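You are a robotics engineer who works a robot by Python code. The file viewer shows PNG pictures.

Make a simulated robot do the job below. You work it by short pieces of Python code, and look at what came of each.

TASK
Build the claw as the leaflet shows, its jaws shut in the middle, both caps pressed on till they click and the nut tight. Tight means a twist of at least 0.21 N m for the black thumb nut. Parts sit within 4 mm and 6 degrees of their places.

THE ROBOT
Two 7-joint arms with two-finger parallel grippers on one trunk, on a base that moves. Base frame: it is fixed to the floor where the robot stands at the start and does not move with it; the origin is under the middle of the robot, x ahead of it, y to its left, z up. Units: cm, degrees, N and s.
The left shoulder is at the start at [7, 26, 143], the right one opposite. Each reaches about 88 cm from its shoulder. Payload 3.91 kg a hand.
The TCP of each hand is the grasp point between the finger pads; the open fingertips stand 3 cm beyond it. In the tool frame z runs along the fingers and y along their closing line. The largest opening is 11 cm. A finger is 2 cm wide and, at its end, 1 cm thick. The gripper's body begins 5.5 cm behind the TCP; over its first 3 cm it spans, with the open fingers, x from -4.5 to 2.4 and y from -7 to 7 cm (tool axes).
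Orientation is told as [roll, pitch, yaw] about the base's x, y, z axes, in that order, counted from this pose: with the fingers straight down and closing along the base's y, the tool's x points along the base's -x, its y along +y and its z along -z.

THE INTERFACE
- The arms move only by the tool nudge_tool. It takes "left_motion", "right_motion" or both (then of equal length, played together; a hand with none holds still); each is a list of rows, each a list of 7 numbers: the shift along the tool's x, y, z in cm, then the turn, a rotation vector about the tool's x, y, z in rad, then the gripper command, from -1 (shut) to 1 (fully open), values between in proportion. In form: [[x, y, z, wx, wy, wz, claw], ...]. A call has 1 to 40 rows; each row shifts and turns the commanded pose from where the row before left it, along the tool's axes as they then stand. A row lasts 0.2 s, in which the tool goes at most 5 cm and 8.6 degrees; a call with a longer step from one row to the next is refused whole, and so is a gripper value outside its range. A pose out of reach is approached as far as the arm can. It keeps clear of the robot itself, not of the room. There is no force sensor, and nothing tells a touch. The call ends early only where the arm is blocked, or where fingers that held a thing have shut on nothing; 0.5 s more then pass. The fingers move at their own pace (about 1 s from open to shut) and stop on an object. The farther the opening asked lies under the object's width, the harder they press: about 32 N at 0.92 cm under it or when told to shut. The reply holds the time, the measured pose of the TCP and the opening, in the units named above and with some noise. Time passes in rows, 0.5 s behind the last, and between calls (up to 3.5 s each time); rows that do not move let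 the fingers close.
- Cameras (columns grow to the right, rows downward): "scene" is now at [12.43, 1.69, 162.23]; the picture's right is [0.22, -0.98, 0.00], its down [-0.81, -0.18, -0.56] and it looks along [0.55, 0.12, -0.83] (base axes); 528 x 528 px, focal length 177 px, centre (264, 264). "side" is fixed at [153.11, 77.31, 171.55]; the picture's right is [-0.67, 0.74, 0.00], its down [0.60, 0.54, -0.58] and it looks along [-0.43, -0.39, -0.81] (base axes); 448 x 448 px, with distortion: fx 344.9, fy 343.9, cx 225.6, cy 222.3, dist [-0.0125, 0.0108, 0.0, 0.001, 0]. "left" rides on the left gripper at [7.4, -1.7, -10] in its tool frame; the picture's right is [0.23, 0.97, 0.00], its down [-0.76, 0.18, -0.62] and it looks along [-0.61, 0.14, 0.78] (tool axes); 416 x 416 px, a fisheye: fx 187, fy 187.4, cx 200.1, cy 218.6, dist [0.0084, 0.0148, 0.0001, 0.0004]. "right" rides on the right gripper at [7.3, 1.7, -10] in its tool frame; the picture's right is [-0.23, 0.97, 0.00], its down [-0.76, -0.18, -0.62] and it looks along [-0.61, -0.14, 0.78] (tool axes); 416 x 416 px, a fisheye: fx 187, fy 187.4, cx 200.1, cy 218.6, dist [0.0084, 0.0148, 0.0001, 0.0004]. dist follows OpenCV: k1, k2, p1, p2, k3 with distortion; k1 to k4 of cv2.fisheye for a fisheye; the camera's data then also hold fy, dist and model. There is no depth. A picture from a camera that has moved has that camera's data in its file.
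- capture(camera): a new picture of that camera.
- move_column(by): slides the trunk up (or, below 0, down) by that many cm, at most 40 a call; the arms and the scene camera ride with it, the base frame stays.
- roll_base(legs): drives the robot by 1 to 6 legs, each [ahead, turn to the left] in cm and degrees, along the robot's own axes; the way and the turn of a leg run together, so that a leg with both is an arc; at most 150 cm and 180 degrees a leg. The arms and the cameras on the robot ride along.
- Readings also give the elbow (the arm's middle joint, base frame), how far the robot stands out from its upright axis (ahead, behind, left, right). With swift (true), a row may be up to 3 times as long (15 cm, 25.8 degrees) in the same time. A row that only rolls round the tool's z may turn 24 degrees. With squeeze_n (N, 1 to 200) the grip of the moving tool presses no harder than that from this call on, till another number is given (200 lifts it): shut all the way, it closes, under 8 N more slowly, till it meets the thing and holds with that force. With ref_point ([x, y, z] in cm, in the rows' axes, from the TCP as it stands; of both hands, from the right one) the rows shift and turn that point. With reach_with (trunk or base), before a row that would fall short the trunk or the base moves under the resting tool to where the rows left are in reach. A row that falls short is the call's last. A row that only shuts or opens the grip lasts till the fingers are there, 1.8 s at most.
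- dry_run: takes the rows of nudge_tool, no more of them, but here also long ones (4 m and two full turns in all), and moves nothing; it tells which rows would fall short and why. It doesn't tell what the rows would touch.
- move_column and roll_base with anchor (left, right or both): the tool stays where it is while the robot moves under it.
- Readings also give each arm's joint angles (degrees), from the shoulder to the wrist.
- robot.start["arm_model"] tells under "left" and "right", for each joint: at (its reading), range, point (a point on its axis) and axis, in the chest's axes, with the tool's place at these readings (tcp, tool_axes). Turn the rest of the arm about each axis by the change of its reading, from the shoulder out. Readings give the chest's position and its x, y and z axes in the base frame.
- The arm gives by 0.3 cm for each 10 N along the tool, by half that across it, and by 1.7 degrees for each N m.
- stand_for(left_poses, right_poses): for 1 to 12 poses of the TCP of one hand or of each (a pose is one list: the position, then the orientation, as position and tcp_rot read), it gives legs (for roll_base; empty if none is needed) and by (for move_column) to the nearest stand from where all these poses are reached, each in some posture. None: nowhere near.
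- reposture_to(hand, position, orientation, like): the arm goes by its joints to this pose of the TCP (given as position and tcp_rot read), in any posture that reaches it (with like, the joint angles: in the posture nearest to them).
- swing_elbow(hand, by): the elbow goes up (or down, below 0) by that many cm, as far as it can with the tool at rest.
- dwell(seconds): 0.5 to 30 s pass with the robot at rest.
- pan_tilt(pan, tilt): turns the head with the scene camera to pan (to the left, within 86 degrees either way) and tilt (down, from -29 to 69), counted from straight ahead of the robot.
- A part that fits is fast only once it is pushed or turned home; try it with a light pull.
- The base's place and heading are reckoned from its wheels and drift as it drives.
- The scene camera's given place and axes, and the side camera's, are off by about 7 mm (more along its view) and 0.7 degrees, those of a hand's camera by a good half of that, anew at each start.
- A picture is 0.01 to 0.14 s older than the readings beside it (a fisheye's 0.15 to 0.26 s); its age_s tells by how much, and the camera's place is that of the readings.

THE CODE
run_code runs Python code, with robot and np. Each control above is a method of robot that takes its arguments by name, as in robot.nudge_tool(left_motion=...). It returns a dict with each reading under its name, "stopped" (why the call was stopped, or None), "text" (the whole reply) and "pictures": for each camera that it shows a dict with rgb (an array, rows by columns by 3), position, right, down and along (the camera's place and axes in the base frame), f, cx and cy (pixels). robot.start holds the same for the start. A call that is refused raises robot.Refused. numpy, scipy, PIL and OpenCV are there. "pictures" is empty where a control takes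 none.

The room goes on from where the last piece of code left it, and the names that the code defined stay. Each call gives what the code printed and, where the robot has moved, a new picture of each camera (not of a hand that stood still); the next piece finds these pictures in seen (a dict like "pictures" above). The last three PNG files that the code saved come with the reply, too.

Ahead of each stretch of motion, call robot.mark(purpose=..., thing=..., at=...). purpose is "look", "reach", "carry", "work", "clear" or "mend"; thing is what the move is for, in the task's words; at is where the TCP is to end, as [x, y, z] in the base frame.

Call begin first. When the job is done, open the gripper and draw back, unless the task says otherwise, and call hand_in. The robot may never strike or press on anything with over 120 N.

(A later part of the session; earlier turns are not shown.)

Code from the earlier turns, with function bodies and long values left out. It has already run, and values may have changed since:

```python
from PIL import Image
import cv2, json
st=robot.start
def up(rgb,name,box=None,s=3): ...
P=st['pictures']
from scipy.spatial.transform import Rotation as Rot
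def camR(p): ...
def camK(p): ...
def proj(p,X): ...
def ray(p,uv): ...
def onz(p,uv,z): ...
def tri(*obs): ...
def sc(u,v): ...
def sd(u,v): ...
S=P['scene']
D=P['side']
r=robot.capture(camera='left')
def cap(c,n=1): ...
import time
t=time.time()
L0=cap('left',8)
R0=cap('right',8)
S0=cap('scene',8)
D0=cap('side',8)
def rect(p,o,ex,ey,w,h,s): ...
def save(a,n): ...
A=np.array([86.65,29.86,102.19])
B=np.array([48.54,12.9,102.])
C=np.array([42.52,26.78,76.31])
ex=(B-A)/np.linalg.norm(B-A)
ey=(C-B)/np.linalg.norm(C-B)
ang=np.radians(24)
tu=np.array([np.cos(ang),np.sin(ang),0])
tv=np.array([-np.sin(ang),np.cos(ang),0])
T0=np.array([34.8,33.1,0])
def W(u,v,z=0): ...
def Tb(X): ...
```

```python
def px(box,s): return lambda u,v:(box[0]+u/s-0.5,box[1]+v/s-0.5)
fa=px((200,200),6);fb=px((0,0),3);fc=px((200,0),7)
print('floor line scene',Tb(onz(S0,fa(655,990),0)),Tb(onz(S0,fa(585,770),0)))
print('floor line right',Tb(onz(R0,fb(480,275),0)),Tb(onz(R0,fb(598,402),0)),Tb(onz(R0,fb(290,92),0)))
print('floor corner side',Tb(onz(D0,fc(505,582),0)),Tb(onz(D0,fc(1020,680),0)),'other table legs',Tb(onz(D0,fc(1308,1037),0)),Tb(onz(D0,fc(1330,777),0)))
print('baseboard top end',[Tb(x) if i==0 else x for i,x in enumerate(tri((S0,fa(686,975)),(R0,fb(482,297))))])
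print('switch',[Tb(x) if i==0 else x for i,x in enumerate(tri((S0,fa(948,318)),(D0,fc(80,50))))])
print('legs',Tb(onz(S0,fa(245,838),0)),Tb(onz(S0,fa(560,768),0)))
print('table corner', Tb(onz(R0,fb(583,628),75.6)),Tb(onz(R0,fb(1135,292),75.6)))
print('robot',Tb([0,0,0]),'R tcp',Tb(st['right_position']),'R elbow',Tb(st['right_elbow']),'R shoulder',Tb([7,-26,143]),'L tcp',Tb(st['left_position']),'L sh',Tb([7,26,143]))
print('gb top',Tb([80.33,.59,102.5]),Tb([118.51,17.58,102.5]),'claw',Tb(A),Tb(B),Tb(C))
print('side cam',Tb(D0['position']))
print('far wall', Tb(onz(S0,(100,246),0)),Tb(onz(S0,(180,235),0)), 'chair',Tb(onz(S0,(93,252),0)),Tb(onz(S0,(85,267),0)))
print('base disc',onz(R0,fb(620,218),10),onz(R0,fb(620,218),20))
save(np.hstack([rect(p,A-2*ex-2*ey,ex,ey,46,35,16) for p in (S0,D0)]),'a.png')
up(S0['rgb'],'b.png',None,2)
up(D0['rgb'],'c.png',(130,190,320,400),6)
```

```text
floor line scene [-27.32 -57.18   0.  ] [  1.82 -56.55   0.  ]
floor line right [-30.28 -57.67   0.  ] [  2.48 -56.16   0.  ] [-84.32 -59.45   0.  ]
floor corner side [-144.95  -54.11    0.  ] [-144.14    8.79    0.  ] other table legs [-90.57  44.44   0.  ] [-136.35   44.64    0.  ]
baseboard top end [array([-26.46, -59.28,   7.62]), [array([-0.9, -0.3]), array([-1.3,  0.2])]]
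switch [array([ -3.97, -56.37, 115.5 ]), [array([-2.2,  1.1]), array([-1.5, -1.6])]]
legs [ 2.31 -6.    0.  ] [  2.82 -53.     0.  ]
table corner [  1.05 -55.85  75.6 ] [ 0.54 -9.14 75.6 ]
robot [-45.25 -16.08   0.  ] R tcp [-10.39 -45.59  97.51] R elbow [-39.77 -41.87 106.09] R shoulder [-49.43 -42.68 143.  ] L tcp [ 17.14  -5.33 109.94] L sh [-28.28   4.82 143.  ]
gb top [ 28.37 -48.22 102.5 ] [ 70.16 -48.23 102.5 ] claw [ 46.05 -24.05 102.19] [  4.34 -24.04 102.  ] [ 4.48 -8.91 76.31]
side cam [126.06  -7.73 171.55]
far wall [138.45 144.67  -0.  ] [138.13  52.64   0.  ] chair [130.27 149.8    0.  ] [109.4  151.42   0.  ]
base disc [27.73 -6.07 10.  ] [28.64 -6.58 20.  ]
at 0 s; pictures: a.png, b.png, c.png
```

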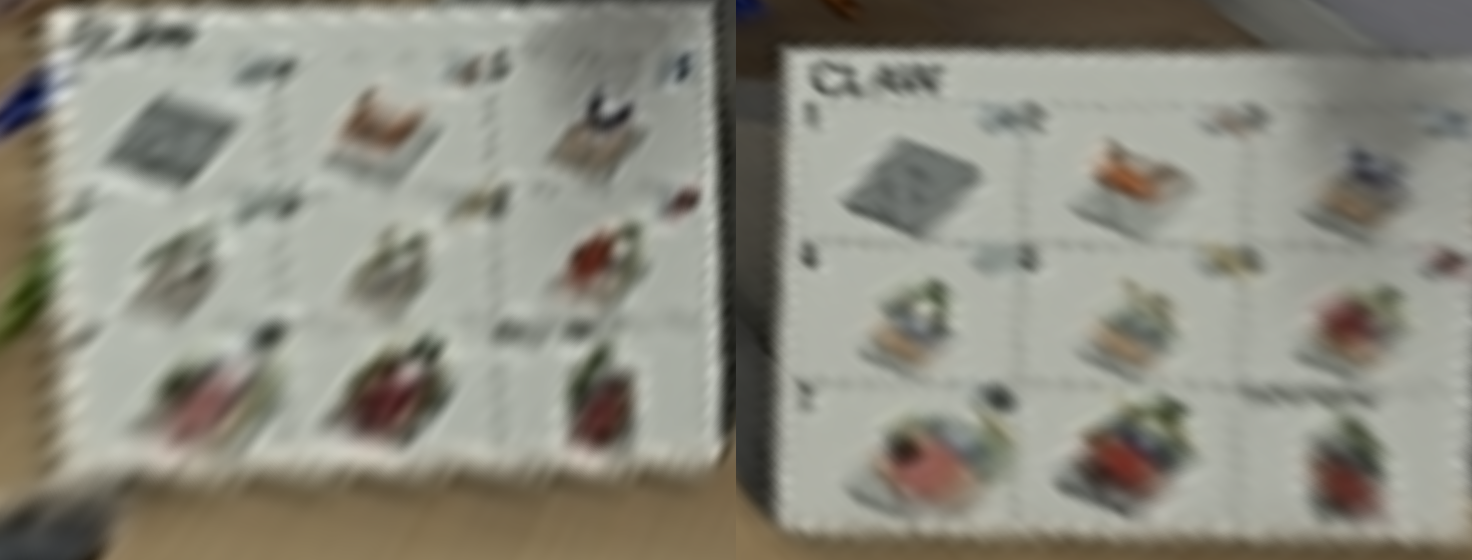

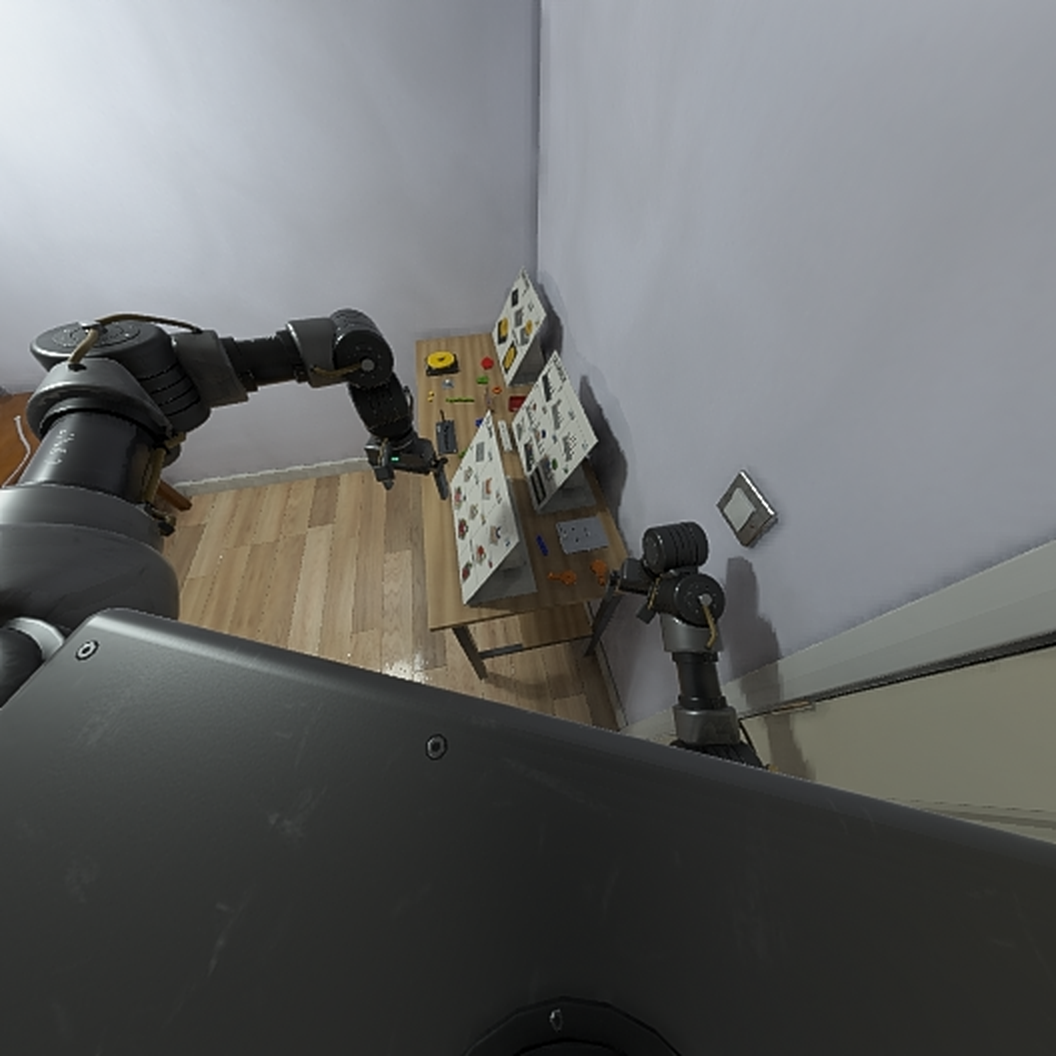

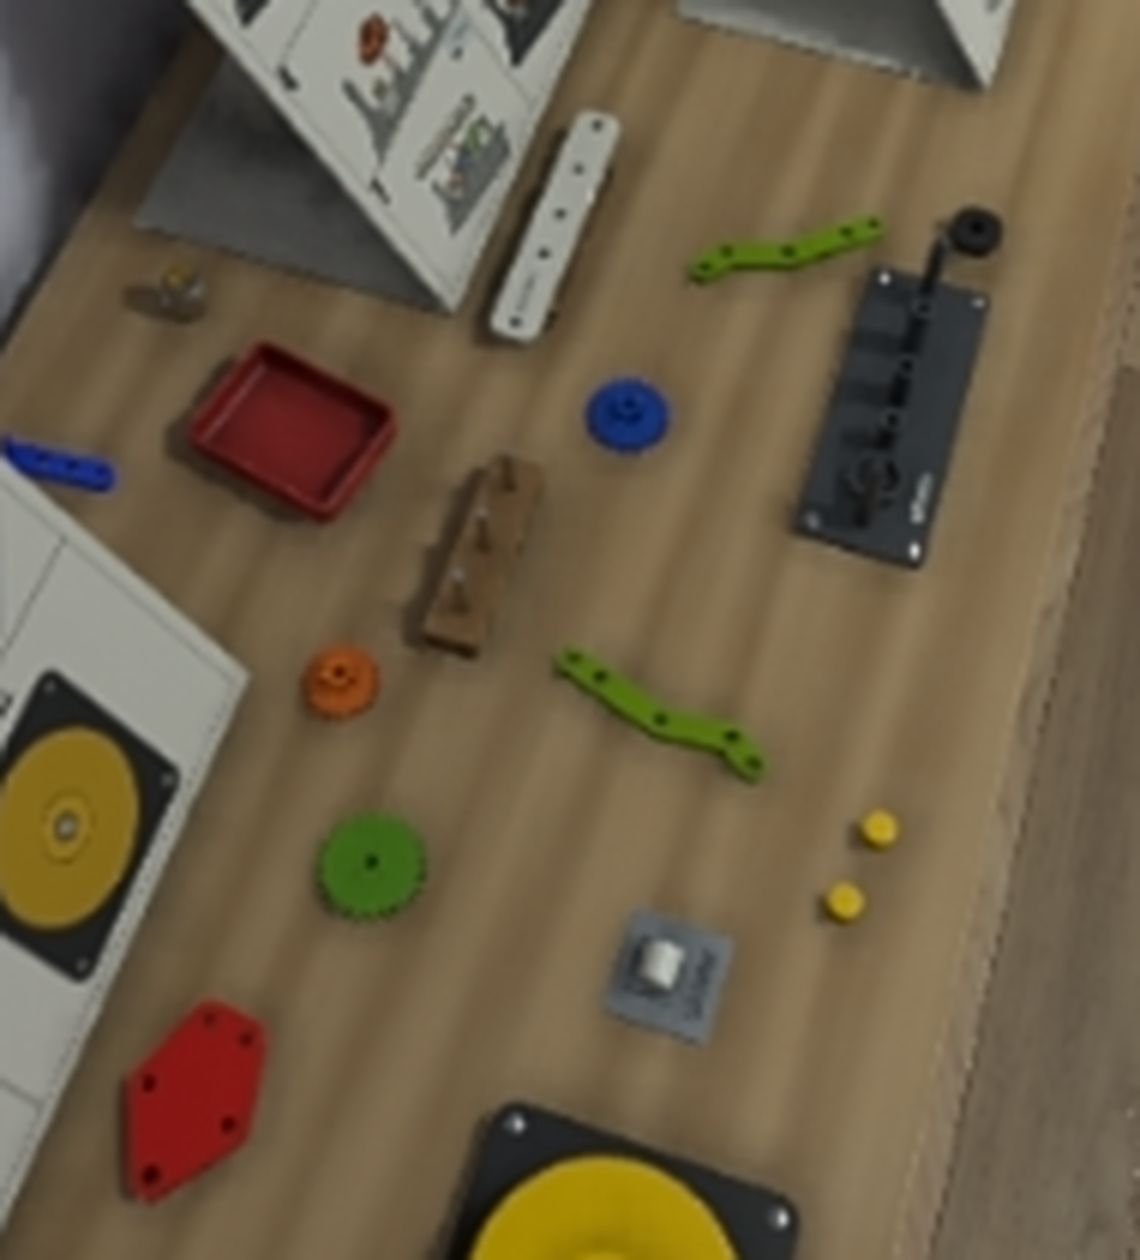

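```python
# column edges from side camera (vertical lines -> bearings)
def bearing(p,uv):
    d=ray(p,uv); return d[:2]/np.linalg.norm(d[:2])
o=D0['position'][:2]
edges={'Rout':fc(717,640),'Rin':fc(745,730),'Lin':fc(822,880),'Lcorner':fc(880,890),'Lback':fc(922,900)}
for x in (5,0,-5,-10,-15,-20,-25):
    print(x,{k:round(float((o+bearing(D0,e)*(x-o[0])/bearing(D0,e)[0])[1]),1) for k,e in edges.items()})
ps=[robot.capture(camera='left')['pictures']['left'] for _ in range(12)]
pos=np.array([p['position'] for p in ps]);al=np.array([p['along'] for p in ps])
print(pos,pos.std(0).round(4).tolist(),np.degrees(al.std(0)).round(4).tolist())
im=np.array([p['rgb'] for p in ps],float);print('pix noise',im.std(0)[100:300,100:300].mean())
AM=st['arm_model']
def fk(side,q):
    m=AM[side];R=np.eye(3);t=np.zeros(3);pts=[];axs=[]
    for i in range(7):
        p=np.array(m['point'][i]);a=np.array(m['axis'][i]);a=a/np.linalg.norm(a)
        pts.append(R@p+t);axs.append(R@a)
        Ri=cv2.Rodrigues(a*np.radians(q[i]-m['at'][i]))[0]
        t=t+R@(p-Ri@p);R=R@Ri
    return R@np.array(m['tcp'])+t,R@np.array(m['tool_axes']).T,np.array(pts),np.array(axs)
for s in('left','right'):
    print(*fk(s,[0]*7),sep='\n')
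print(robot.dry_run(left_motion=[[0,-10,0,0,0,0.5,1]]))
print([a for a in dir(robot) if not a.startswith('_')])
```

```text
5 {'Rout': -1.8, 'Rin': 2.1, 'Lin': 11.5, 'Lcorner': 16.4, 'Lback': 19.9}
0 {'Rout': -4.5, 'Rin': -0.4, 'Lin': 9.3, 'Lcorner': 14.3, 'Lback': 17.9}
-5 {'Rout': -7.1, 'Rin': -3.0, 'Lin': 7.0, 'Lcorner': 12.2, 'Lback': 16.0}
-10 {'Rout': -9.8, 'Rin': -5.5, 'Lin': 4.8, 'Lcorner': 10.2, 'Lback': 14.0}
-15 {'Rout': -12.5, 'Rin': -8.0, 'Lin': 2.6, 'Lcorner': 8.1, 'Lback': 12.1}
-20 {'Rout': -15.2, 'Rin': -10.6, 'Lin': 0.4, 'Lcorner': 6.1, 'Lback': 10.2}
-25 {'Rout': -17.8, 'Rin': -13.1, 'Lin': -1.9, 'Lcorner': 4.0, 'Lback': 8.2}
[[ 45.39  33.42 119.83]
 [ 45.39  33.42 119.83]
 [ 45.39  33.42 119.83]
 [ 45.39  33.42 119.83]
 [ 45.39  33.42 119.83]
 [ 45.39  33.42 119.83]
 [ 45.39  33.42 119.83]
 [ 45.39  33.42 119.83]
 [ 45.39  33.42 119.83]
 [ 45.39  33.42 119.83]
 [ 45.39  33.42 119.83]
 [ 45.39  33.42 119.83]] [0.0, 0.0, 0.0] [0.0, 0.0, 0.0]
pix noise 5.0329075660867675
[  7.    25.99 -87.8 ]
[[-1.  0.  0.]
 [ 0.  1. -0.]
 [-0. -0. -1.]]
[[  6.98  18.76   0.01]
 [  6.98  25.99   0.01]
 [  6.98  26.   -11.35]
 [ 10.09  25.99 -37.83]
 [  6.99  26.   -61.04]
 [  6.99  26.   -68.8 ]
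 [  7.    25.99 -74.3 ]]
[[ 0. -1. -0.]
 [ 1. -0.  0.]
 [-0. -0.  1.]
 [-0. -1. -0.]
 [ 1. -0.  0.]
 [-0. -1.  0.]
 [-0.  0.  1.]]
[  6.98 -26.01 -87.79]
[[-1. -0.  0.]
 [-0.  1.  0.]
 [-0.  0. -1.]]
[[  6.98 -18.8    0.01]
 [  6.98 -26.04   0.  ]
 [  6.98 -26.03 -11.35]
 [ 10.08 -26.03 -37.83]
 [  6.98 -26.03 -61.04]
 [  6.98 -26.02 -68.79]
 [  6.98 -26.02 -74.29]]
[[ 0. -1. -0.]
 [-1. -0. -0.]
 [ 0.  0. -1.]
 [ 0. -1. -0.]
 [-1. -0. -0.]
 [ 0. -1. -0.]
 [ 0.  0. -1.]]
{'stopped': None, 'text': 'every row is in reach', 'every row is in reach': '', 'pictures': {}}
['Refused', 'start']
at 0 s; pictures: scene, side
```

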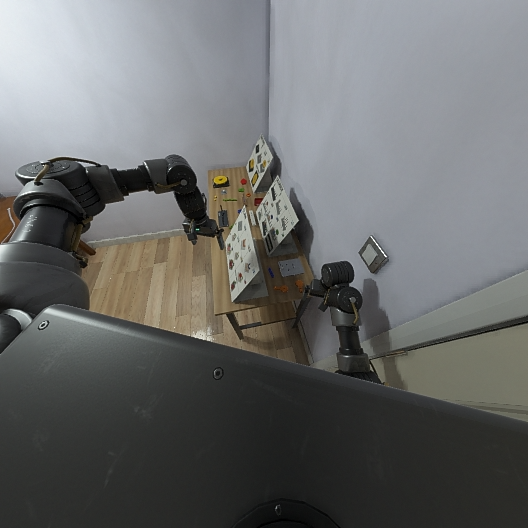

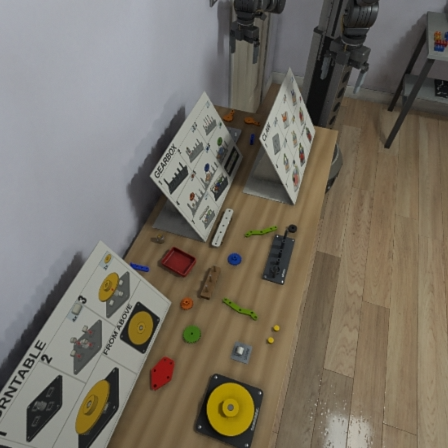

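```python
from scipy.optimize import least_squares, minimize
print('shelf corner',[Tb(x) if i==0 else x for i,x in enumerate(tri((S0,fa(368,742)),(R0,fb(793,333))))])
def Rz(a): a=np.radians(a); return np.array([[np.cos(a),-np.sin(a),0],[np.sin(a),np.cos(a),0],[0,0,1.]])
def down(xdir): # tool pointing down, tool x toward azimuth xdir
    return Rz(xdir)@np.diag([1.,-1,-1])
# zero-pose model, fast
ZP={s:fk(s,[0]*7) for s in('left','right')}
LIM={s:np.array(AM[s]['range']) for s in AM}
def jac(side,q):
    p,R,pts,ax=fk(side,q); return p,R,pts,np.vstack([np.cross(ax,p-pts).T,ax.T])
def logR(R): return cv2.Rodrigues(R)[0].ravel()
def ik(side,p,R,q0,it=60):
    q=np.array(q0,float);lo,hi=LIM[side].T
    for _ in range(it):
        pc,Rc,_,J=jac(side,q); e=np.r_[(p-pc)/30,logR(R@Rc.T)]; J=J.copy();J[:3]/=30
        if np.linalg.norm(e)<1e-4:break
        n=np.linalg.norm(e)
        if n>.3:e*=.3/n
        dq=J.T@np.linalg.solve(J@J.T+1e-4*np.eye(6),e)
        bad=((q<=lo)&(dq<0))|((q>=hi)&(dq>0))
        if bad.any(): J[:,bad]=0; dq=J.T@np.linalg.solve(J@J.T+1e-4*np.eye(6),e)
        q=np.clip(q+np.degrees(dq),lo,hi)
    return q,np.linalg.norm(e)
# obstacle cloud in table frame
def leaflet(u0,u1,vb):
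    pts=[]
    for u in np.linspace(u0,u1,43):
        for s in np.linspace(0,1,31): pts.append([u,vb-15.1*s,76.2+26*s])
    for u in (u0+8.7,u1-8.7):
        for s in np.linspace(0,1,25): pts.append([u,vb-18.6+5*s,76+23*s])
    return np.array(pts)
OB={'claw':leaflet(4.3,46.2,-8.9),'gear':leaflet(28.4,70.4,-33.1),'turn':leaflet(92.5,134.5,-35.3)}
WALL=-57.5
def segd(P,a,b):
    d=b-a;t=np.clip((P-a)@d/(d@d),0,1);return np.linalg.norm(P-a-t[:,None]*d,axis=1)
def boxd(P,lo,hi): return np.linalg.norm(np.maximum(0,np.maximum(lo-P,P-hi)),axis=1)
def clear(side,q,c,h,opening=3):
    p,R,pts,ax=fk(side,q);Rh=Rz(h);pts=pts@Rh.T+c;p=Rh@p+c;R=Rh@R
    caps=[(pts[1],pts[3],6.5),(pts[3],pts[4],5),(pts[4],pts[5],5.5),(pts[5],p-10*R[:,2],4)]
    sy=1.7 if side=='right' else -1.7; w=max(6,opening/2+1.5)
    boxes=[([-2.4,-w,-11.5],[2.4,w,-5.5]),([-4.5,-2,-11],[0,2,-5.5]),([2,sy-2.3,-14],[10.3,sy+2.3,-8.5]),([-1,-opening/2-1.3,-5.5],[1,opening/2+1.3,3])]
    out={}
    for n,O in OB.items():
        Ol=(O-p)@R
        out[n]=round(min([segd(O,a,b).min()-r for a,b,r in caps]+[boxd(Ol,np.array(l),np.array(hh)).min() for l,hh in boxes]),1)
    cs=np.array([[x,y,z] for l,hh in boxes for x in(l[0],hh[0]) for y in(l[1],hh[1]) for z in(l[2],hh[2])])@R.T+p
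    out['wall']=round(min([min(a[1],b[1])-r for a,b,r in caps]+[cs[:,1].min()])-WALL,1)
    return out,pts
rng=np.random.default_rng(0)
def sols(side,P_,R_,c,h,n=30):
    Rh=Rz(h);p=Rh.T@(np.array(P_)-c);R=Rh.T@R_;lo,hi=LIM[side].T;out=[]
    for i in range(n):
        q,e=ik(side,p,R,lo+(hi-lo)*(.1+.8*rng.random(7)))
        if e<1e-3:
            cl,pts=clear(side,q,c,h);out.append((min(cl.values()),np.minimum(q-lo,hi-q).min(),q,pts[3],cl))
    return out
keys={'gearA':([3.5,-46,78.7],0),'gearB':([7,-34,78.7],-100),'link1':([17.5,-32,78.7],190),'wR':([21,-47,79.3],130),'wL':([11.5,-47,79.3],50),'jawR':([21,-50,80],90),'jawB':([60,-17,78.7],120),'jawA':([89,-16,78.7],-100),'cap':([95,-6,78.7],90)}
for c,h in [((40,16,135),-25),((44,16,135),-40),((36,16,143),-35)]:
    c=np.array(c,float);print('stand',c,h)
    for k,(P_,a) in keys.items():
        s=sols('right',P_,down(a),c,h)
        if not s: print(k,'none');continue
        b=max(s,key=lambda x:min(x[0],3)*10+min(x[1],30))
        print(k,len(s),b[2].round(0),'elbow',b[3].round(0),b[4])
```

```text
shelf corner [array([  3.55, -24.59,  31.37]), [array([-0.1, -0.2]), array([-0.2, -0.3])]]
stand [ 40.  16. 135.] -25
gearA 21 [ -38.   78.  -72.   67.   20.   12. -115.] elbow [ 15. -41. 126.] {'claw': np.float64(15.3), 'gear': np.float64(14.8), 'turn': np.float64(70.0), 'wall': np.float64(5.5)}
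gearB 20 [  -7.   78. -117.   91.   35.  -12.  -17.] elbow [ 17. -42. 125.] {'claw': np.float64(5.2), 'gear': np.float64(15.7), 'turn': np.float64(68.9), 'wall': np.float64(8.6)}
link1 21 [-19.  81. -84. 106.  14. -24.  48.] elbow [ 17. -43. 127.] {'claw': np.float64(1.4), 'gear': np.float64(7.3), 'turn': np.float64(69.2), 'wall': np.float64(8.0)}
wR 18 [-24.  85. -58.  89.  -8.  -3. 113.] elbow [ 19. -44. 129.] {'claw': np.float64(12.2), 'gear': np.float64(1.9), 'turn': np.float64(65.4), 'wall': np.float64(4.6)}
wL 28 [-47.  39.  49.  69. -68. -26. 130.] elbow [  7. -26. 115.] {'claw': np.float64(5.9), 'gear': np.float64(7.2), 'turn': np.float64(70.5), 'wall': np.float64(4.8)}
jawR 23 [-26.  86. -53.  84. -11.   2. 152.] elbow [ 19. -44. 129.] {'claw': np.float64(16.3), 'gear': np.float64(2.1), 'turn': np.float64(65.6), 'wall': np.float64(2.0)}
jawB 9 [  57.   31. -112.  107.  -58.  -38. -165.] elbow [ 53. -38. 116.] {'claw': np.float64(7.5), 'gear': np.float64(10.4), 'turn': np.float64(33.4), 'wall': np.float64(13.1)}
jawA 14 [ 47.  -4. -35.  29. -52. -61. -28.] elbow [ 64. -19. 111.] {'claw': np.float64(12.7), 'gear': np.float64(17.7), 'turn': np.float64(14.2), 'wall': np.float64(30.7)}
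cap none
stand [ 44.  16. 135.] -40
gearA 26 [ -23.   81.  -55.   68.  -12.   13. -138.] elbow [  8. -36. 127.] {'claw': np.float64(15.4), 'gear': np.float64(14.8), 'turn': np.float64(73.7), 'wall': np.float64(5.5)}
gearB 26 [-18.  85. -76.  93.   5.  -8. -32.] elbow [  8. -36. 129.] {'claw': np.float64(4.9), 'gear': np.float64(15.7), 'turn': np.float64(73.7), 'wall': np.float64(13.3)}
link1 28 [-25.  81. -53. 106. -13. -24.  40.] elbow [  7. -36. 127.] {'claw': np.float64(1.4), 'gear': np.float64(7.3), 'turn': np.float64(70.5), 'wall': np.float64(15.3)}
wR 21 [ -6.  77. -43.  84. -40.  -9.  95.] elbow [ 10. -37. 124.] {'claw': np.float64(12.2), 'gear': np.float64(2.0), 'turn': np.float64(65.4), 'wall': np.float64(4.2)}
wL 21 [-36.  58.  17.  71. -60. -17. 141.] elbow [  5. -28. 118.] {'claw': np.float64(9.4), 'gear': np.float64(7.2), 'turn': np.float64(71.3), 'wall': np.float64(4.6)}
jawR 19 [ 37.  79. -96.  80. -31.  -0. 141.] elbow [ 14. -40. 127.] {'claw': np.float64(16.3), 'gear': np.float64(2.1), 'turn': np.float64(65.6), 'wall': np.float64(2.0)}
jawB 12 [  65.   17. -125.  102.  -53.  -32. -168.] elbow [ 52. -36. 118.] {'claw': np.float64(7.5), 'gear': np.float64(13.3), 'turn': np.float64(33.4), 'wall': np.float64(15.0)}
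jawA 13 [ 44. -19. -31.  24. -24. -68. -63.] elbow [ 62. -15. 111.] {'claw': np.float64(13.2), 'gear': np.float64(17.7), 'turn': np.float64(14.2), 'wall': np.float64(31.3)}
cap none
stand [ 36.  16. 143.] -35
gearA 22 [ -17.   68.  -53.   59.  -18.    8. -142.] elbow [  5. -36. 127.] {'claw': np.float64(15.7), 'gear': np.float64(14.8), 'turn': np.float64(78.7), 'wall': np.float64(5.5)}
gearB 22 [   6.   72. -103.   85.    7.  -12.  -22.] elbow [  7. -39. 128.] {'claw': np.float64(5.2), 'gear': np.float64(15.7), 'turn': np.float64(79.4), 'wall': np.float64(12.5)}
link1 20 [-28.  61. -33.  94. -26. -29.  32.] elbow [  2. -32. 124.] {'claw': np.float64(1.4), 'gear': np.float64(7.3), 'turn': np.float64(70.5), 'wall': np.float64(17.5)}
wR 12 [-12.  54. -15.  68. -51. -22.  76.] elbow [  8. -33. 120.] {'claw': np.float64(12.2), 'gear': np.float64(2.0), 'turn': np.float64(65.4), 'wall': np.float64(3.7)}
wL 21 [-24.  53.  -1.  62. -50. -17. 143.] elbow [  4. -31. 121.] {'claw': np.float64(13.4), 'gear': np.float64(7.2), 'turn': np.float64(71.3), 'wall': np.float64(4.5)}
jawR 16 [  2.  62. -43.  64. -44. -10. 126.] elbow [ 11. -38. 124.] {'claw': np.float64(16.3), 'gear': np.float64(2.5), 'turn': np.float64(65.6), 'wall': np.float64(1.2)}
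jawB 15 [  1.  -2. -22.  80.  13. -81.  35.] elbow [ 31.  -9. 105.] {'claw': np.float64(4.0), 'gear': np.float64(13.6), 'turn': np.float64(33.4), 'wall': np.float64(35.0)}
jawA none
cap none
at 0 s; pictures: none, as the robot has not moved
```

```python
def drive_pred(x,y,h,legs):
    for d,a in legs:
        for i in range(50):
            h+=a/100;x+=d/50*np.cos(np.radians(h));y+=d/50*np.sin(np.radians(h));h+=a/100
    return x,y,h
LOG=[]
def show(r,keys=('clock','right_position','right_tcp_rot','right_grip_width','right_joint angles','right_elbow','robot x, y, heading','chest position')):
    global last
    last=r;LOG.append({k:v for k,v in r.items() if k!='pictures'})
    if r['stopped']: print('STOPPED',r['stopped'])
    for k in keys: print(k,r.get(k),('T',Tb(r[k])) if k.endswith('position') or k.endswith('elbow') else '')
legs=[[-14,70],[35,0]]
x,y,h=drive_pred(0,0,0,legs);print(x,y,h,Tb([x,y,0]))
at=np.array([x,y,0])+Rz(h)@np.array(st['right_position'])
robot.mark(purpose='reach',thing="the claw's parts, from the table's front",at=at.round(1).tolist())
r=robot.roll_base(legs=legs);print(r['text']);show(r)
```

```text
1.2023528910163552 25.349160395217798 70.00000000000013 [-33.85   6.58   0.  ]
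clock: 5.7
left_position: [-12.08, 87.14, 109.66]
left_tcp_rot: [-0.1, 0.1, 68.8]
left_grip_width: 11.01
left_joint angles: [85.6, 45.3, -96.4, 93.9, -80.7, -3.6, 138.5]
left_elbow: [-32.8, 76.89, 140.4]
right_position: [29.48, 61.62, 97.37]
right_tcp_rot: [0.0, 0.0, 68.8]
right_grip_width: 11.01
right_joint angles: [8.8, -6.0, -14.9, 104.6, -8.2, -114.9, 23.1]
right_elbow: [27.32, 31.92, 106.34]
trunk travel left (down, up): [-94.0, 0.0]
robot x, y, heading: [1.58, 24.88, 69.0]
stands out: [58.9, 28.4, 58.1, 32.3]
chest position: [1.63, 25.39, 142.96]
chest axes: [[0.3626, 0.932, -0.0016], [-0.932, 0.3626, -0.0001], [0.0005, 0.0016, 1.0]]
head pan, tilt: [12.7, 55.8]
clock 5.7 
right_position [29.48, 61.62, 97.37] ('T', array([ 6.74, 28.22, 97.37]))
right_tcp_rot [0.0, 0.0, 68.8] 
right_grip_width 11.01 
right_joint angles [8.8, -6.0, -14.9, 104.6, -8.2, -114.9, 23.1] 
right_elbow [27.32, 31.92, 106.34] ('T', array([ -7.31,   1.96, 106.34]))
robot x, y, heading [1.58, 24.88, 69.0] 
chest position [1.63, 25.39, 142.96] ('T', array([-33.44,   6.45, 142.96]))
at 6 s; pictures: scene, right, left, side
```

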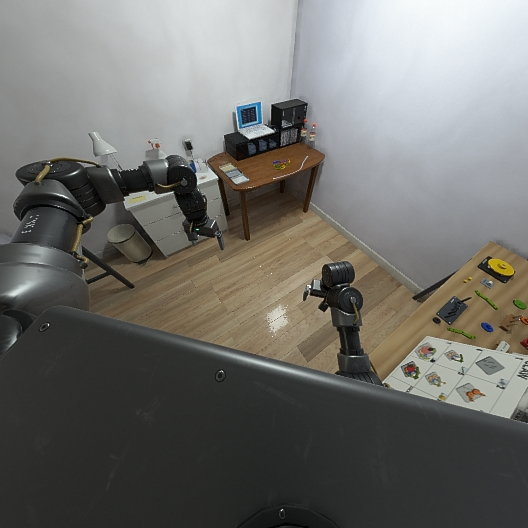

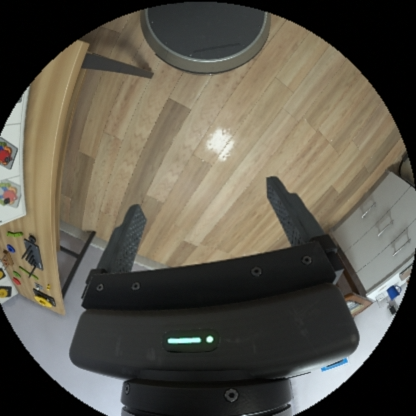

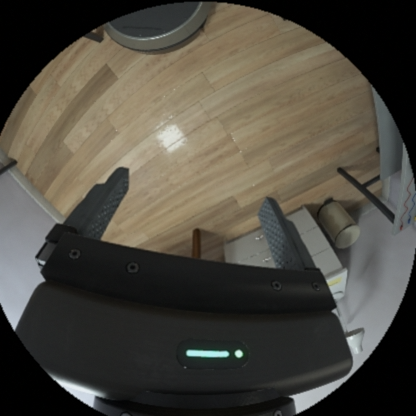

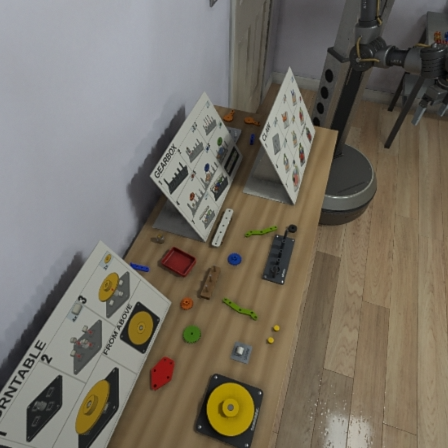

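```python
R_ref=np.diag([-1.,1,-1])
def rpy2R(r): return Rot.from_euler('xyz',r,degrees=True).as_matrix()@R_ref
def R2rpy(R): return Rot.from_matrix(R@R_ref.T).as_euler('xyz',degrees=True)
RT=Rz(24)  # table -> base
def expR(w): return cv2.Rodrigues(np.asarray(w,float))[0]
def logR(R): return Rot.from_matrix(R).as_rotvec()
def pose(side,r=None):
    r=r or last; return np.array(r[side+'_position'],float),rpy2R(r[side+'_tcp_rot'])
def g_of(w): return float(np.clip(w/5.5-1,-1,1))
def path(p0,R0,wps,v=4.0,w=7.5,blend=4.0,nmin=2):
    # wps: list of (p,R); smooth path, eased at both ends
    Ps=[np.array(p0,float)]+[np.array(a,float) for a,_ in wps];Rs=[R0]+[b for _,b in wps]
    dur=[max(np.linalg.norm(Ps[i+1]-Ps[i])/v,np.degrees(np.linalg.norm(logR(Rs[i].T@Rs[i+1])))/w,1e-3) for i in range(len(wps))]
    T=np.r_[0,np.cumsum(dur)]
    def at(t):
        t=np.clip(t,0,T[-1]);i=min(np.searchsorted(T,t,'right')-1,len(dur)-1);f=(t-T[i])/dur[i]
        return Ps[i]+f*(Ps[i+1]-Ps[i]),Rs[i]@expR(f*logR(Rs[i].T@Rs[i+1]))
    def sm(t):
        b=min(blend/v,t,T[-1]-t)
        return np.mean([at(t+d)[0] for d in np.linspace(-b,b,9)],0),at(t)[1]
    n=max(nmin,int(np.ceil(T[-1]+1.0)))
    sp=np.ones(n)
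    if n>=3: sp[0]=sp[-1]=.5
    ts=np.cumsum(sp)/sp.sum()*T[-1]
    return [sm(t) for t in ts]
def rows_of(p0,R0,pl,g):
    rows=[];p,R=p0,R0
    for i,(a,b) in enumerate(pl):
        gi=g[i] if np.ndim(g) else g
        rows.append([*(R.T@(a-p)).round(5).tolist(),*logR(R.T@b).round(6).tolist(),float(gi)]);p,R=a,b
    return rows
def chest(r=None):
    r=r or last; return np.array(r['chest position'],float),np.array(r['chest axes'],float).T
LK=('clock','left_position','left_tcp_rot','left_grip_width','left_joint angles','left_elbow','chest position')
c,Rc=chest();p0,R0_=pose('left');qL0=np.array(last['left_joint angles'])
tgt=c+Rc@np.array([30,34,102-143.])
plL=path(p0,R0_,[(tgt,R0_)])
q=qL0.copy()
for a,b in plL: q,e=ik('left',Rc.T@(a-c),Rc.T@b,q)
print('min-norm prediction',q,e)
robot.mark(purpose='clear',thing='idle left arm drawn in for the drive',at=tgt.round(1).tolist())
r=robot.nudge_tool(left_motion=rows_of(p0,R0_,plL,1));show(r,LK);print(tgt,r['pictures'].keys())
c,Rc=chest();cT=Tb(c);hT=last['robot x, y, heading'][2]-24
for s in sorted(sols('right',[24,-9,109],down(90),cT,hT,25),key=lambda s:s[3][2]): print(s[2].round(0),s[3].round(0),s[0])
```

```text
min-norm prediction [  69.17   58.57 -102.72  135.15  -75.15  -29.06  163.99] 4.222016355102979e-06
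clock 7.5 
left_position [-19.07, 65.64, 101.81] ('T', array([-35.98,  51.64, 101.81]))
left_tcp_rot [-0.1, 0.0, 68.8] 
left_grip_width 11.01 
left_joint angles [78.0, 56.6, -115.6, 135.0, -67.8, -29.4, 164.1] 
left_elbow [-39.95, 72.87, 136.91] ('T', array([-52.11,  66.74, 136.91]))
chest position [1.56, 25.18, 142.91] ('T', array([-33.59,   6.28, 142.91]))
[-19.2   65.61 101.91] dict_keys([])
[  45.   88.  -61.  124.  -77.  -10. -100.] [ 19. -31. 141.] 14.0
[  47.   88.  -63.  124.  -77.  -10. -100.] [ 19. -31. 141.] 14.0
[  48.   88.  -64.  124.  -77.  -10. -100.] [ 19. -31. 141.] 14.0
[  53.   88.  -69.  124.  -77.  -10. -100.] [ 19. -31. 141.] 14.0
[  56.   88.  -72.  124.  -77.  -10. -100.] [ 19. -31. 141.] 14.0
[  78.   88.  -95.  124.  -76.  -10. -100.] [ 19. -31. 142.] 14.0
[  97.   88. -115.  124.  -75.  -10. -100.] [ 19. -31. 142.] 14.0
[ -66.   92.   47.  124.  -74.  -10. -100.] [ 19. -31. 143.] 14.0
[ 126.   87. -146.  125.  -73.  -10. -100.] [ 20. -31. 143.] 14.0
[-33. 111.  -8. 125. -45.  -7. -98.] [ 22. -25. 152.] 14.0
[114.  22. 133. 125.  34.  -7. -90.] [ 24.   4. 155.] 14.0
[126.  34. 146. 126.  11.  -6. -92.] [ 24.  -5. 159.] 14.0
[-53. 145. -34. 126.   9.  -6. -92.] [ 24.  -5. 159.] 14.0
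[-53. 145. -33. 126.   9.  -6. -92.] [ 24.  -6. 159.] 14.0
[-47. 137. -27. 126.  -5.  -6. -93.] [ 24. -11. 159.] 14.0
at 8 s; pictures: scene, left, side
```

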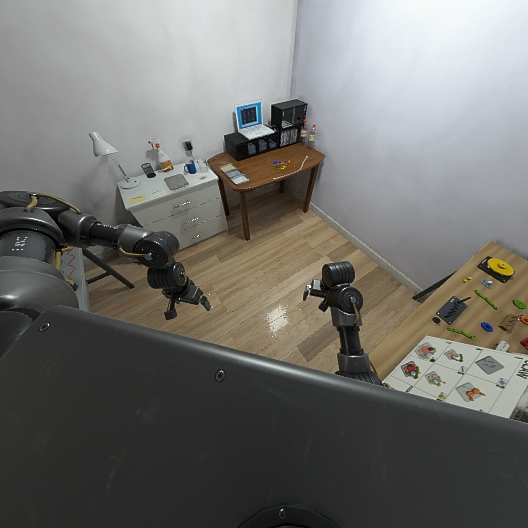

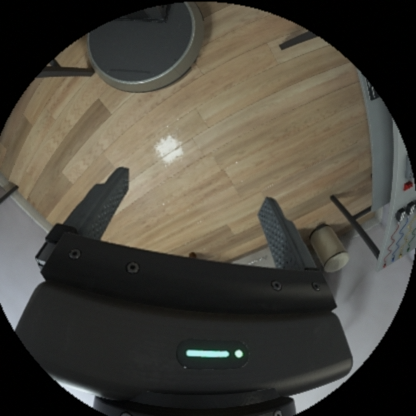

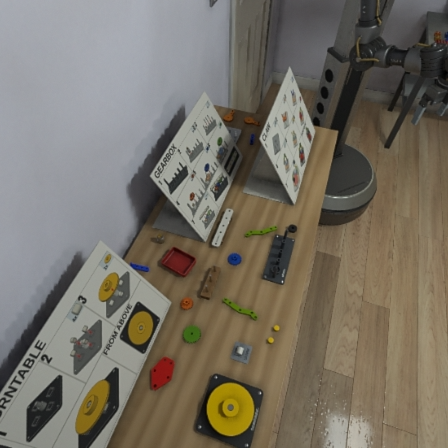

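```python
def simstep(side,p,R,q,mode):
    lo,hi=LIM[side].T;mid=(lo+hi)/2;hf=(hi-lo)/2
    q,e=ik(side,p,R,q,20)
    if mode>0:
        for _ in range(3):
            _,_,_,J=jac(side,q);n=np.linalg.svd(J)[2][-1];x=(q-mid)/hf
            g=(4*x**3/hf) if mode==1 else (np.sign(x)*np.maximum(abs(x)-.8,0)*20/hf)
            s=np.clip(-(g@n)*400,-3,3)
            q,e=ik(side,p,R,np.clip(q+s*n,lo,hi),10)
    return q,e
def simT(side,q0,plT,cT,hT,opening=3,verbose=False):
    Rh=Rz(hT);res=[]
    for mode in (0,1,2):
        q=np.array(q0[mode] if np.ndim(q0)==2 else q0,float);mc={};me=0
        for a,b in plT:
            q,e=simstep(side,Rh.T@(a-cT),Rh.T@b,q,mode);me=max(me,e)
            cl,pts=clear(side,q,cT,hT,opening)
            for k in cl: mc[k]=float(min(mc.get(k,99),cl[k]))
        print(' m',mode,q.round(0),'el',pts[3].round(0),mc,'ERR' if me>2e-3 else '')
        res.append(q)
    return np.array(res)
def poseT(side,q,cT,hT):
    p,R,_,_=fk(side,q);return Rz(hT)@p+cT,Rz(hT)@R
for tg,az in [([24,-12,108],90),([20,-20,108],90)]:
    qs=[]
    for like in ([45,88,-61,124,-77,-10,-100],[0,95,-60,120,-30,-10,-90]):
        q,e=ik('right',Rz(hT).T@(np.array(tg)-cT),Rz(hT).T@down(az),like);print(tg,q.round(0),e)
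        c1=np.array([12,28,143.]);h1=-5
        p,R=poseT('right',q,c1,h1);print('arrive',p)
        qq=simT('right',q,path(p,R,[([12,-38,106],down(40)),([8,-42,92],down(20))]),c1,h1)
```

```text
[24, -12, 108] [  41.   93.  -64.  123.  -70.  -10. -106.] 2.0480308221792206e-05
arrive [ 35.01 -27.87 108.09]
 m 0 [  40.   93. -138.   86.    8.    6. -116.] el [ 12. -36. 141.] {'claw': 3.3, 'gear': 10.3, 'turn': 56.7, 'wall': 9.0} 
 m 1 [  -4.   92.  -97.   86.   11.    6. -114.] el [ 13. -36. 141.] {'claw': 3.3, 'gear': 10.3, 'turn': 56.7, 'wall': 9.0} 
 m 2 [  25.   92. -125.   86.    9.    6. -115.] el [ 12. -36. 141.] {'claw': 3.3, 'gear': 10.3, 'turn': 56.7, 'wall': 9.0} 
[24, -12, 108] [  11.   94.  -37.  123.  -66.  -10. -106.] 1.9721005455113215e-05
arrive [ 35.01 -27.87 108.09]
 m 0 [  11.   92. -111.   86.   10.    6. -115.] el [ 13. -36. 141.] {'claw': 3.3, 'gear': 10.3, 'turn': 56.7, 'wall': 9.0} 
 m 1 [  -7.   92.  -94.   86.   11.    6. -114.] el [ 13. -36. 141.] {'claw': 3.3, 'gear': 10.3, 'turn': 56.7, 'wall': 9.0} 
 m 2 [  11.   92. -111.   86.   10.    6. -115.] el [ 13. -36. 141.] {'claw': 3.3, 'gear': 10.3, 'turn': 56.7, 'wall': 9.0} 
[20, -20, 108] [  35.  107.  -76.  127.  -49.  -11. -117.] 5.3973321942594334e-08
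arrive [ 26.31 -29.95 108.09]
 m 0 [  41.   93. -139.   86.    8.    6. -116.] el [ 12. -36. 141.] {'claw': 4.9, 'gear': 10.3, 'turn': 63.5, 'wall': 9.0} 
 m 1 [  -1.   92. -100.   86.   11.    6. -114.] el [ 13. -36. 141.] {'claw': 4.9, 'gear': 10.3, 'turn': 63.5, 'wall': 9.0} 
 m 2 [  26.   92. -125.   86.    9.    6. -115.] el [ 12. -36. 141.] {'claw': 4.9, 'gear': 10.3, 'turn': 63.5, 'wall': 9.0} 
[20, -20, 108] [   3.  112.  -58.  127.  -33.  -10. -116.] 1.3271196885061274e-06
arrive [ 26.31 -29.95 108.09]
 m 0 [   8.   92. -108.   86.   10.    6. -115.] el [ 13. -36. 141.] {'claw': 4.9, 'gear': 10.3, 'turn': 63.5, 'wall': 9.0} 
 m 1 [  -7.   92.  -94.   86.   11.    6. -114.] el [ 13. -36. 141.] {'claw': 4.9, 'gear': 10.3, 'turn': 63.5, 'wall': 9.0} 
 m 2 [   8.   92. -108.   86.   10.    6. -115.] el [ 13. -36. 141.] {'claw': 4.9, 'gear': 10.3, 'turn': 63.5, 'wall': 9.0}
at 8 s; pictures: none, as the robot has not moved
```

```python
tg=np.array([24,-11,109.]);qa=np.array(last['right_joint angles'])
qb,e=ik('right',Rz(hT).T@(tg-cT),Rz(hT).T@down(90),[25,94,-50,123,-66,-10,-106]);print(qb,e)
ok=True
for f in np.linspace(0,1,11):
    q=qa+f*(qb-qa);cl,pts=clear('right',q,cT,hT,11);print(poseT('right',q,cT,hT)[0],pts[3].round(0),min(cl.values()));ok&=min(cl.values())>4
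if ok:
    robot.mark(purpose='reach',thing="the claw's plate, by way of the leaflet",at=W(*tg).round(1).tolist())
    r=robot.reposture_to(hand='right',position=W(*tg).tolist(),orientation=R2rpy(RT@down(90)).tolist(),like=qb.tolist());show(r)
```

```text
[  26.97   92.08  -46.79  124.18  -72.4    -9.42 -103.54] 9.393983440678481e-06
[ 6.47 28.14 97.39] [ -7.   2. 106.] 21.0
[13.33 27.65 98.11] [ -2.  -1. 106.] 16.1
[18.71 27.16 99.72] [  3.  -5. 107.] 12.5
[ 22.5   26.37 101.47] [  8.  -9. 109.] 10.2
[ 24.86  24.9  102.82] [ 12. -13. 112.] 8.7
[ 26.15  22.33 103.55] [ 15. -17. 116.] 9.5
[ 26.75  18.33 103.76] [ 18. -20. 121.] 12.6
[ 26.9   12.75 103.87] [ 19. -24. 126.] 17.4
[ 26.63   5.71 104.46] [ 20. -27. 132.] 22.6
[ 25.77  -2.42 106.05] [ 20. -30. 137.] 17.6
[ 24. -11. 109.] [ 18. -32. 143.] 12.3
clock 11.4 
right_position [61.29, 32.84, 108.9] ('T', array([ 24.09, -11.01, 108.9 ]))
right_tcp_rot [0.2, -0.2, -65.9] 
right_grip_width 11.01 
right_joint angles [20.4, 91.6, -40.0, 124.1, -72.9, -9.7, -103.5] 
right_elbow [64.59, 10.81, 142.63] ('T', array([ 18.15, -32.48, 142.63]))
robot x, y, heading [1.57, 24.86, 69.0] 
chest position [1.58, 25.17, 142.93] ('T', array([-33.57,   6.27, 142.93]))
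at 11 s; pictures: scene, right, side
```

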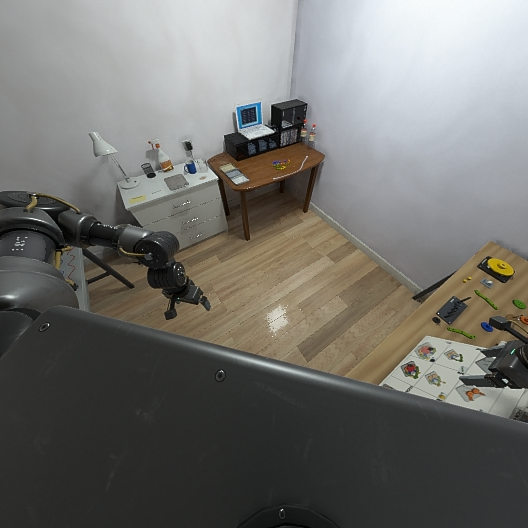

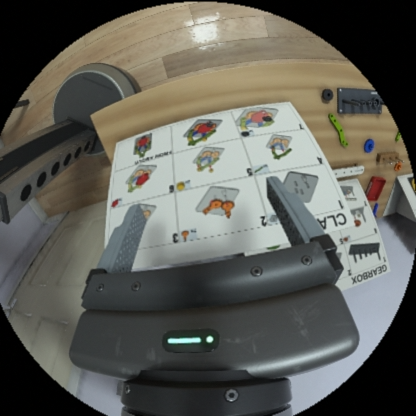

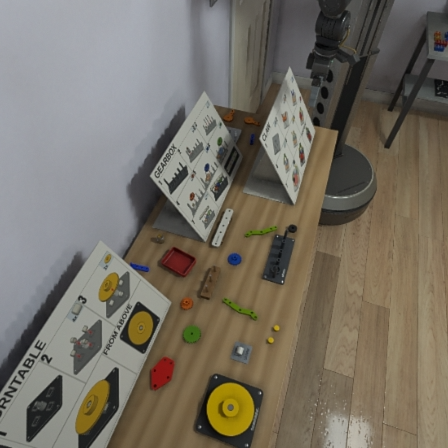

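```python
R1=cap('right',16)
save(rect(R1,A-2*ex-2*ey,ex,ey,46,35,34),'a.png')
up(R1['rgb'][::-1,::-1],'b.png',(90,170,310,320),7)
D1=cap('side',4);up(D1['rgb'],'c.png',(220,0,400,180),6)
print(R1['position'],R1['along'],seen['right']['position'])
```

```text
[ 59.87  40.35 118.86] [ 0.12 -0.61 -0.78] [ 59.87  40.35 118.86]
at 11 s; pictures: a.png, b.png, c.png
```

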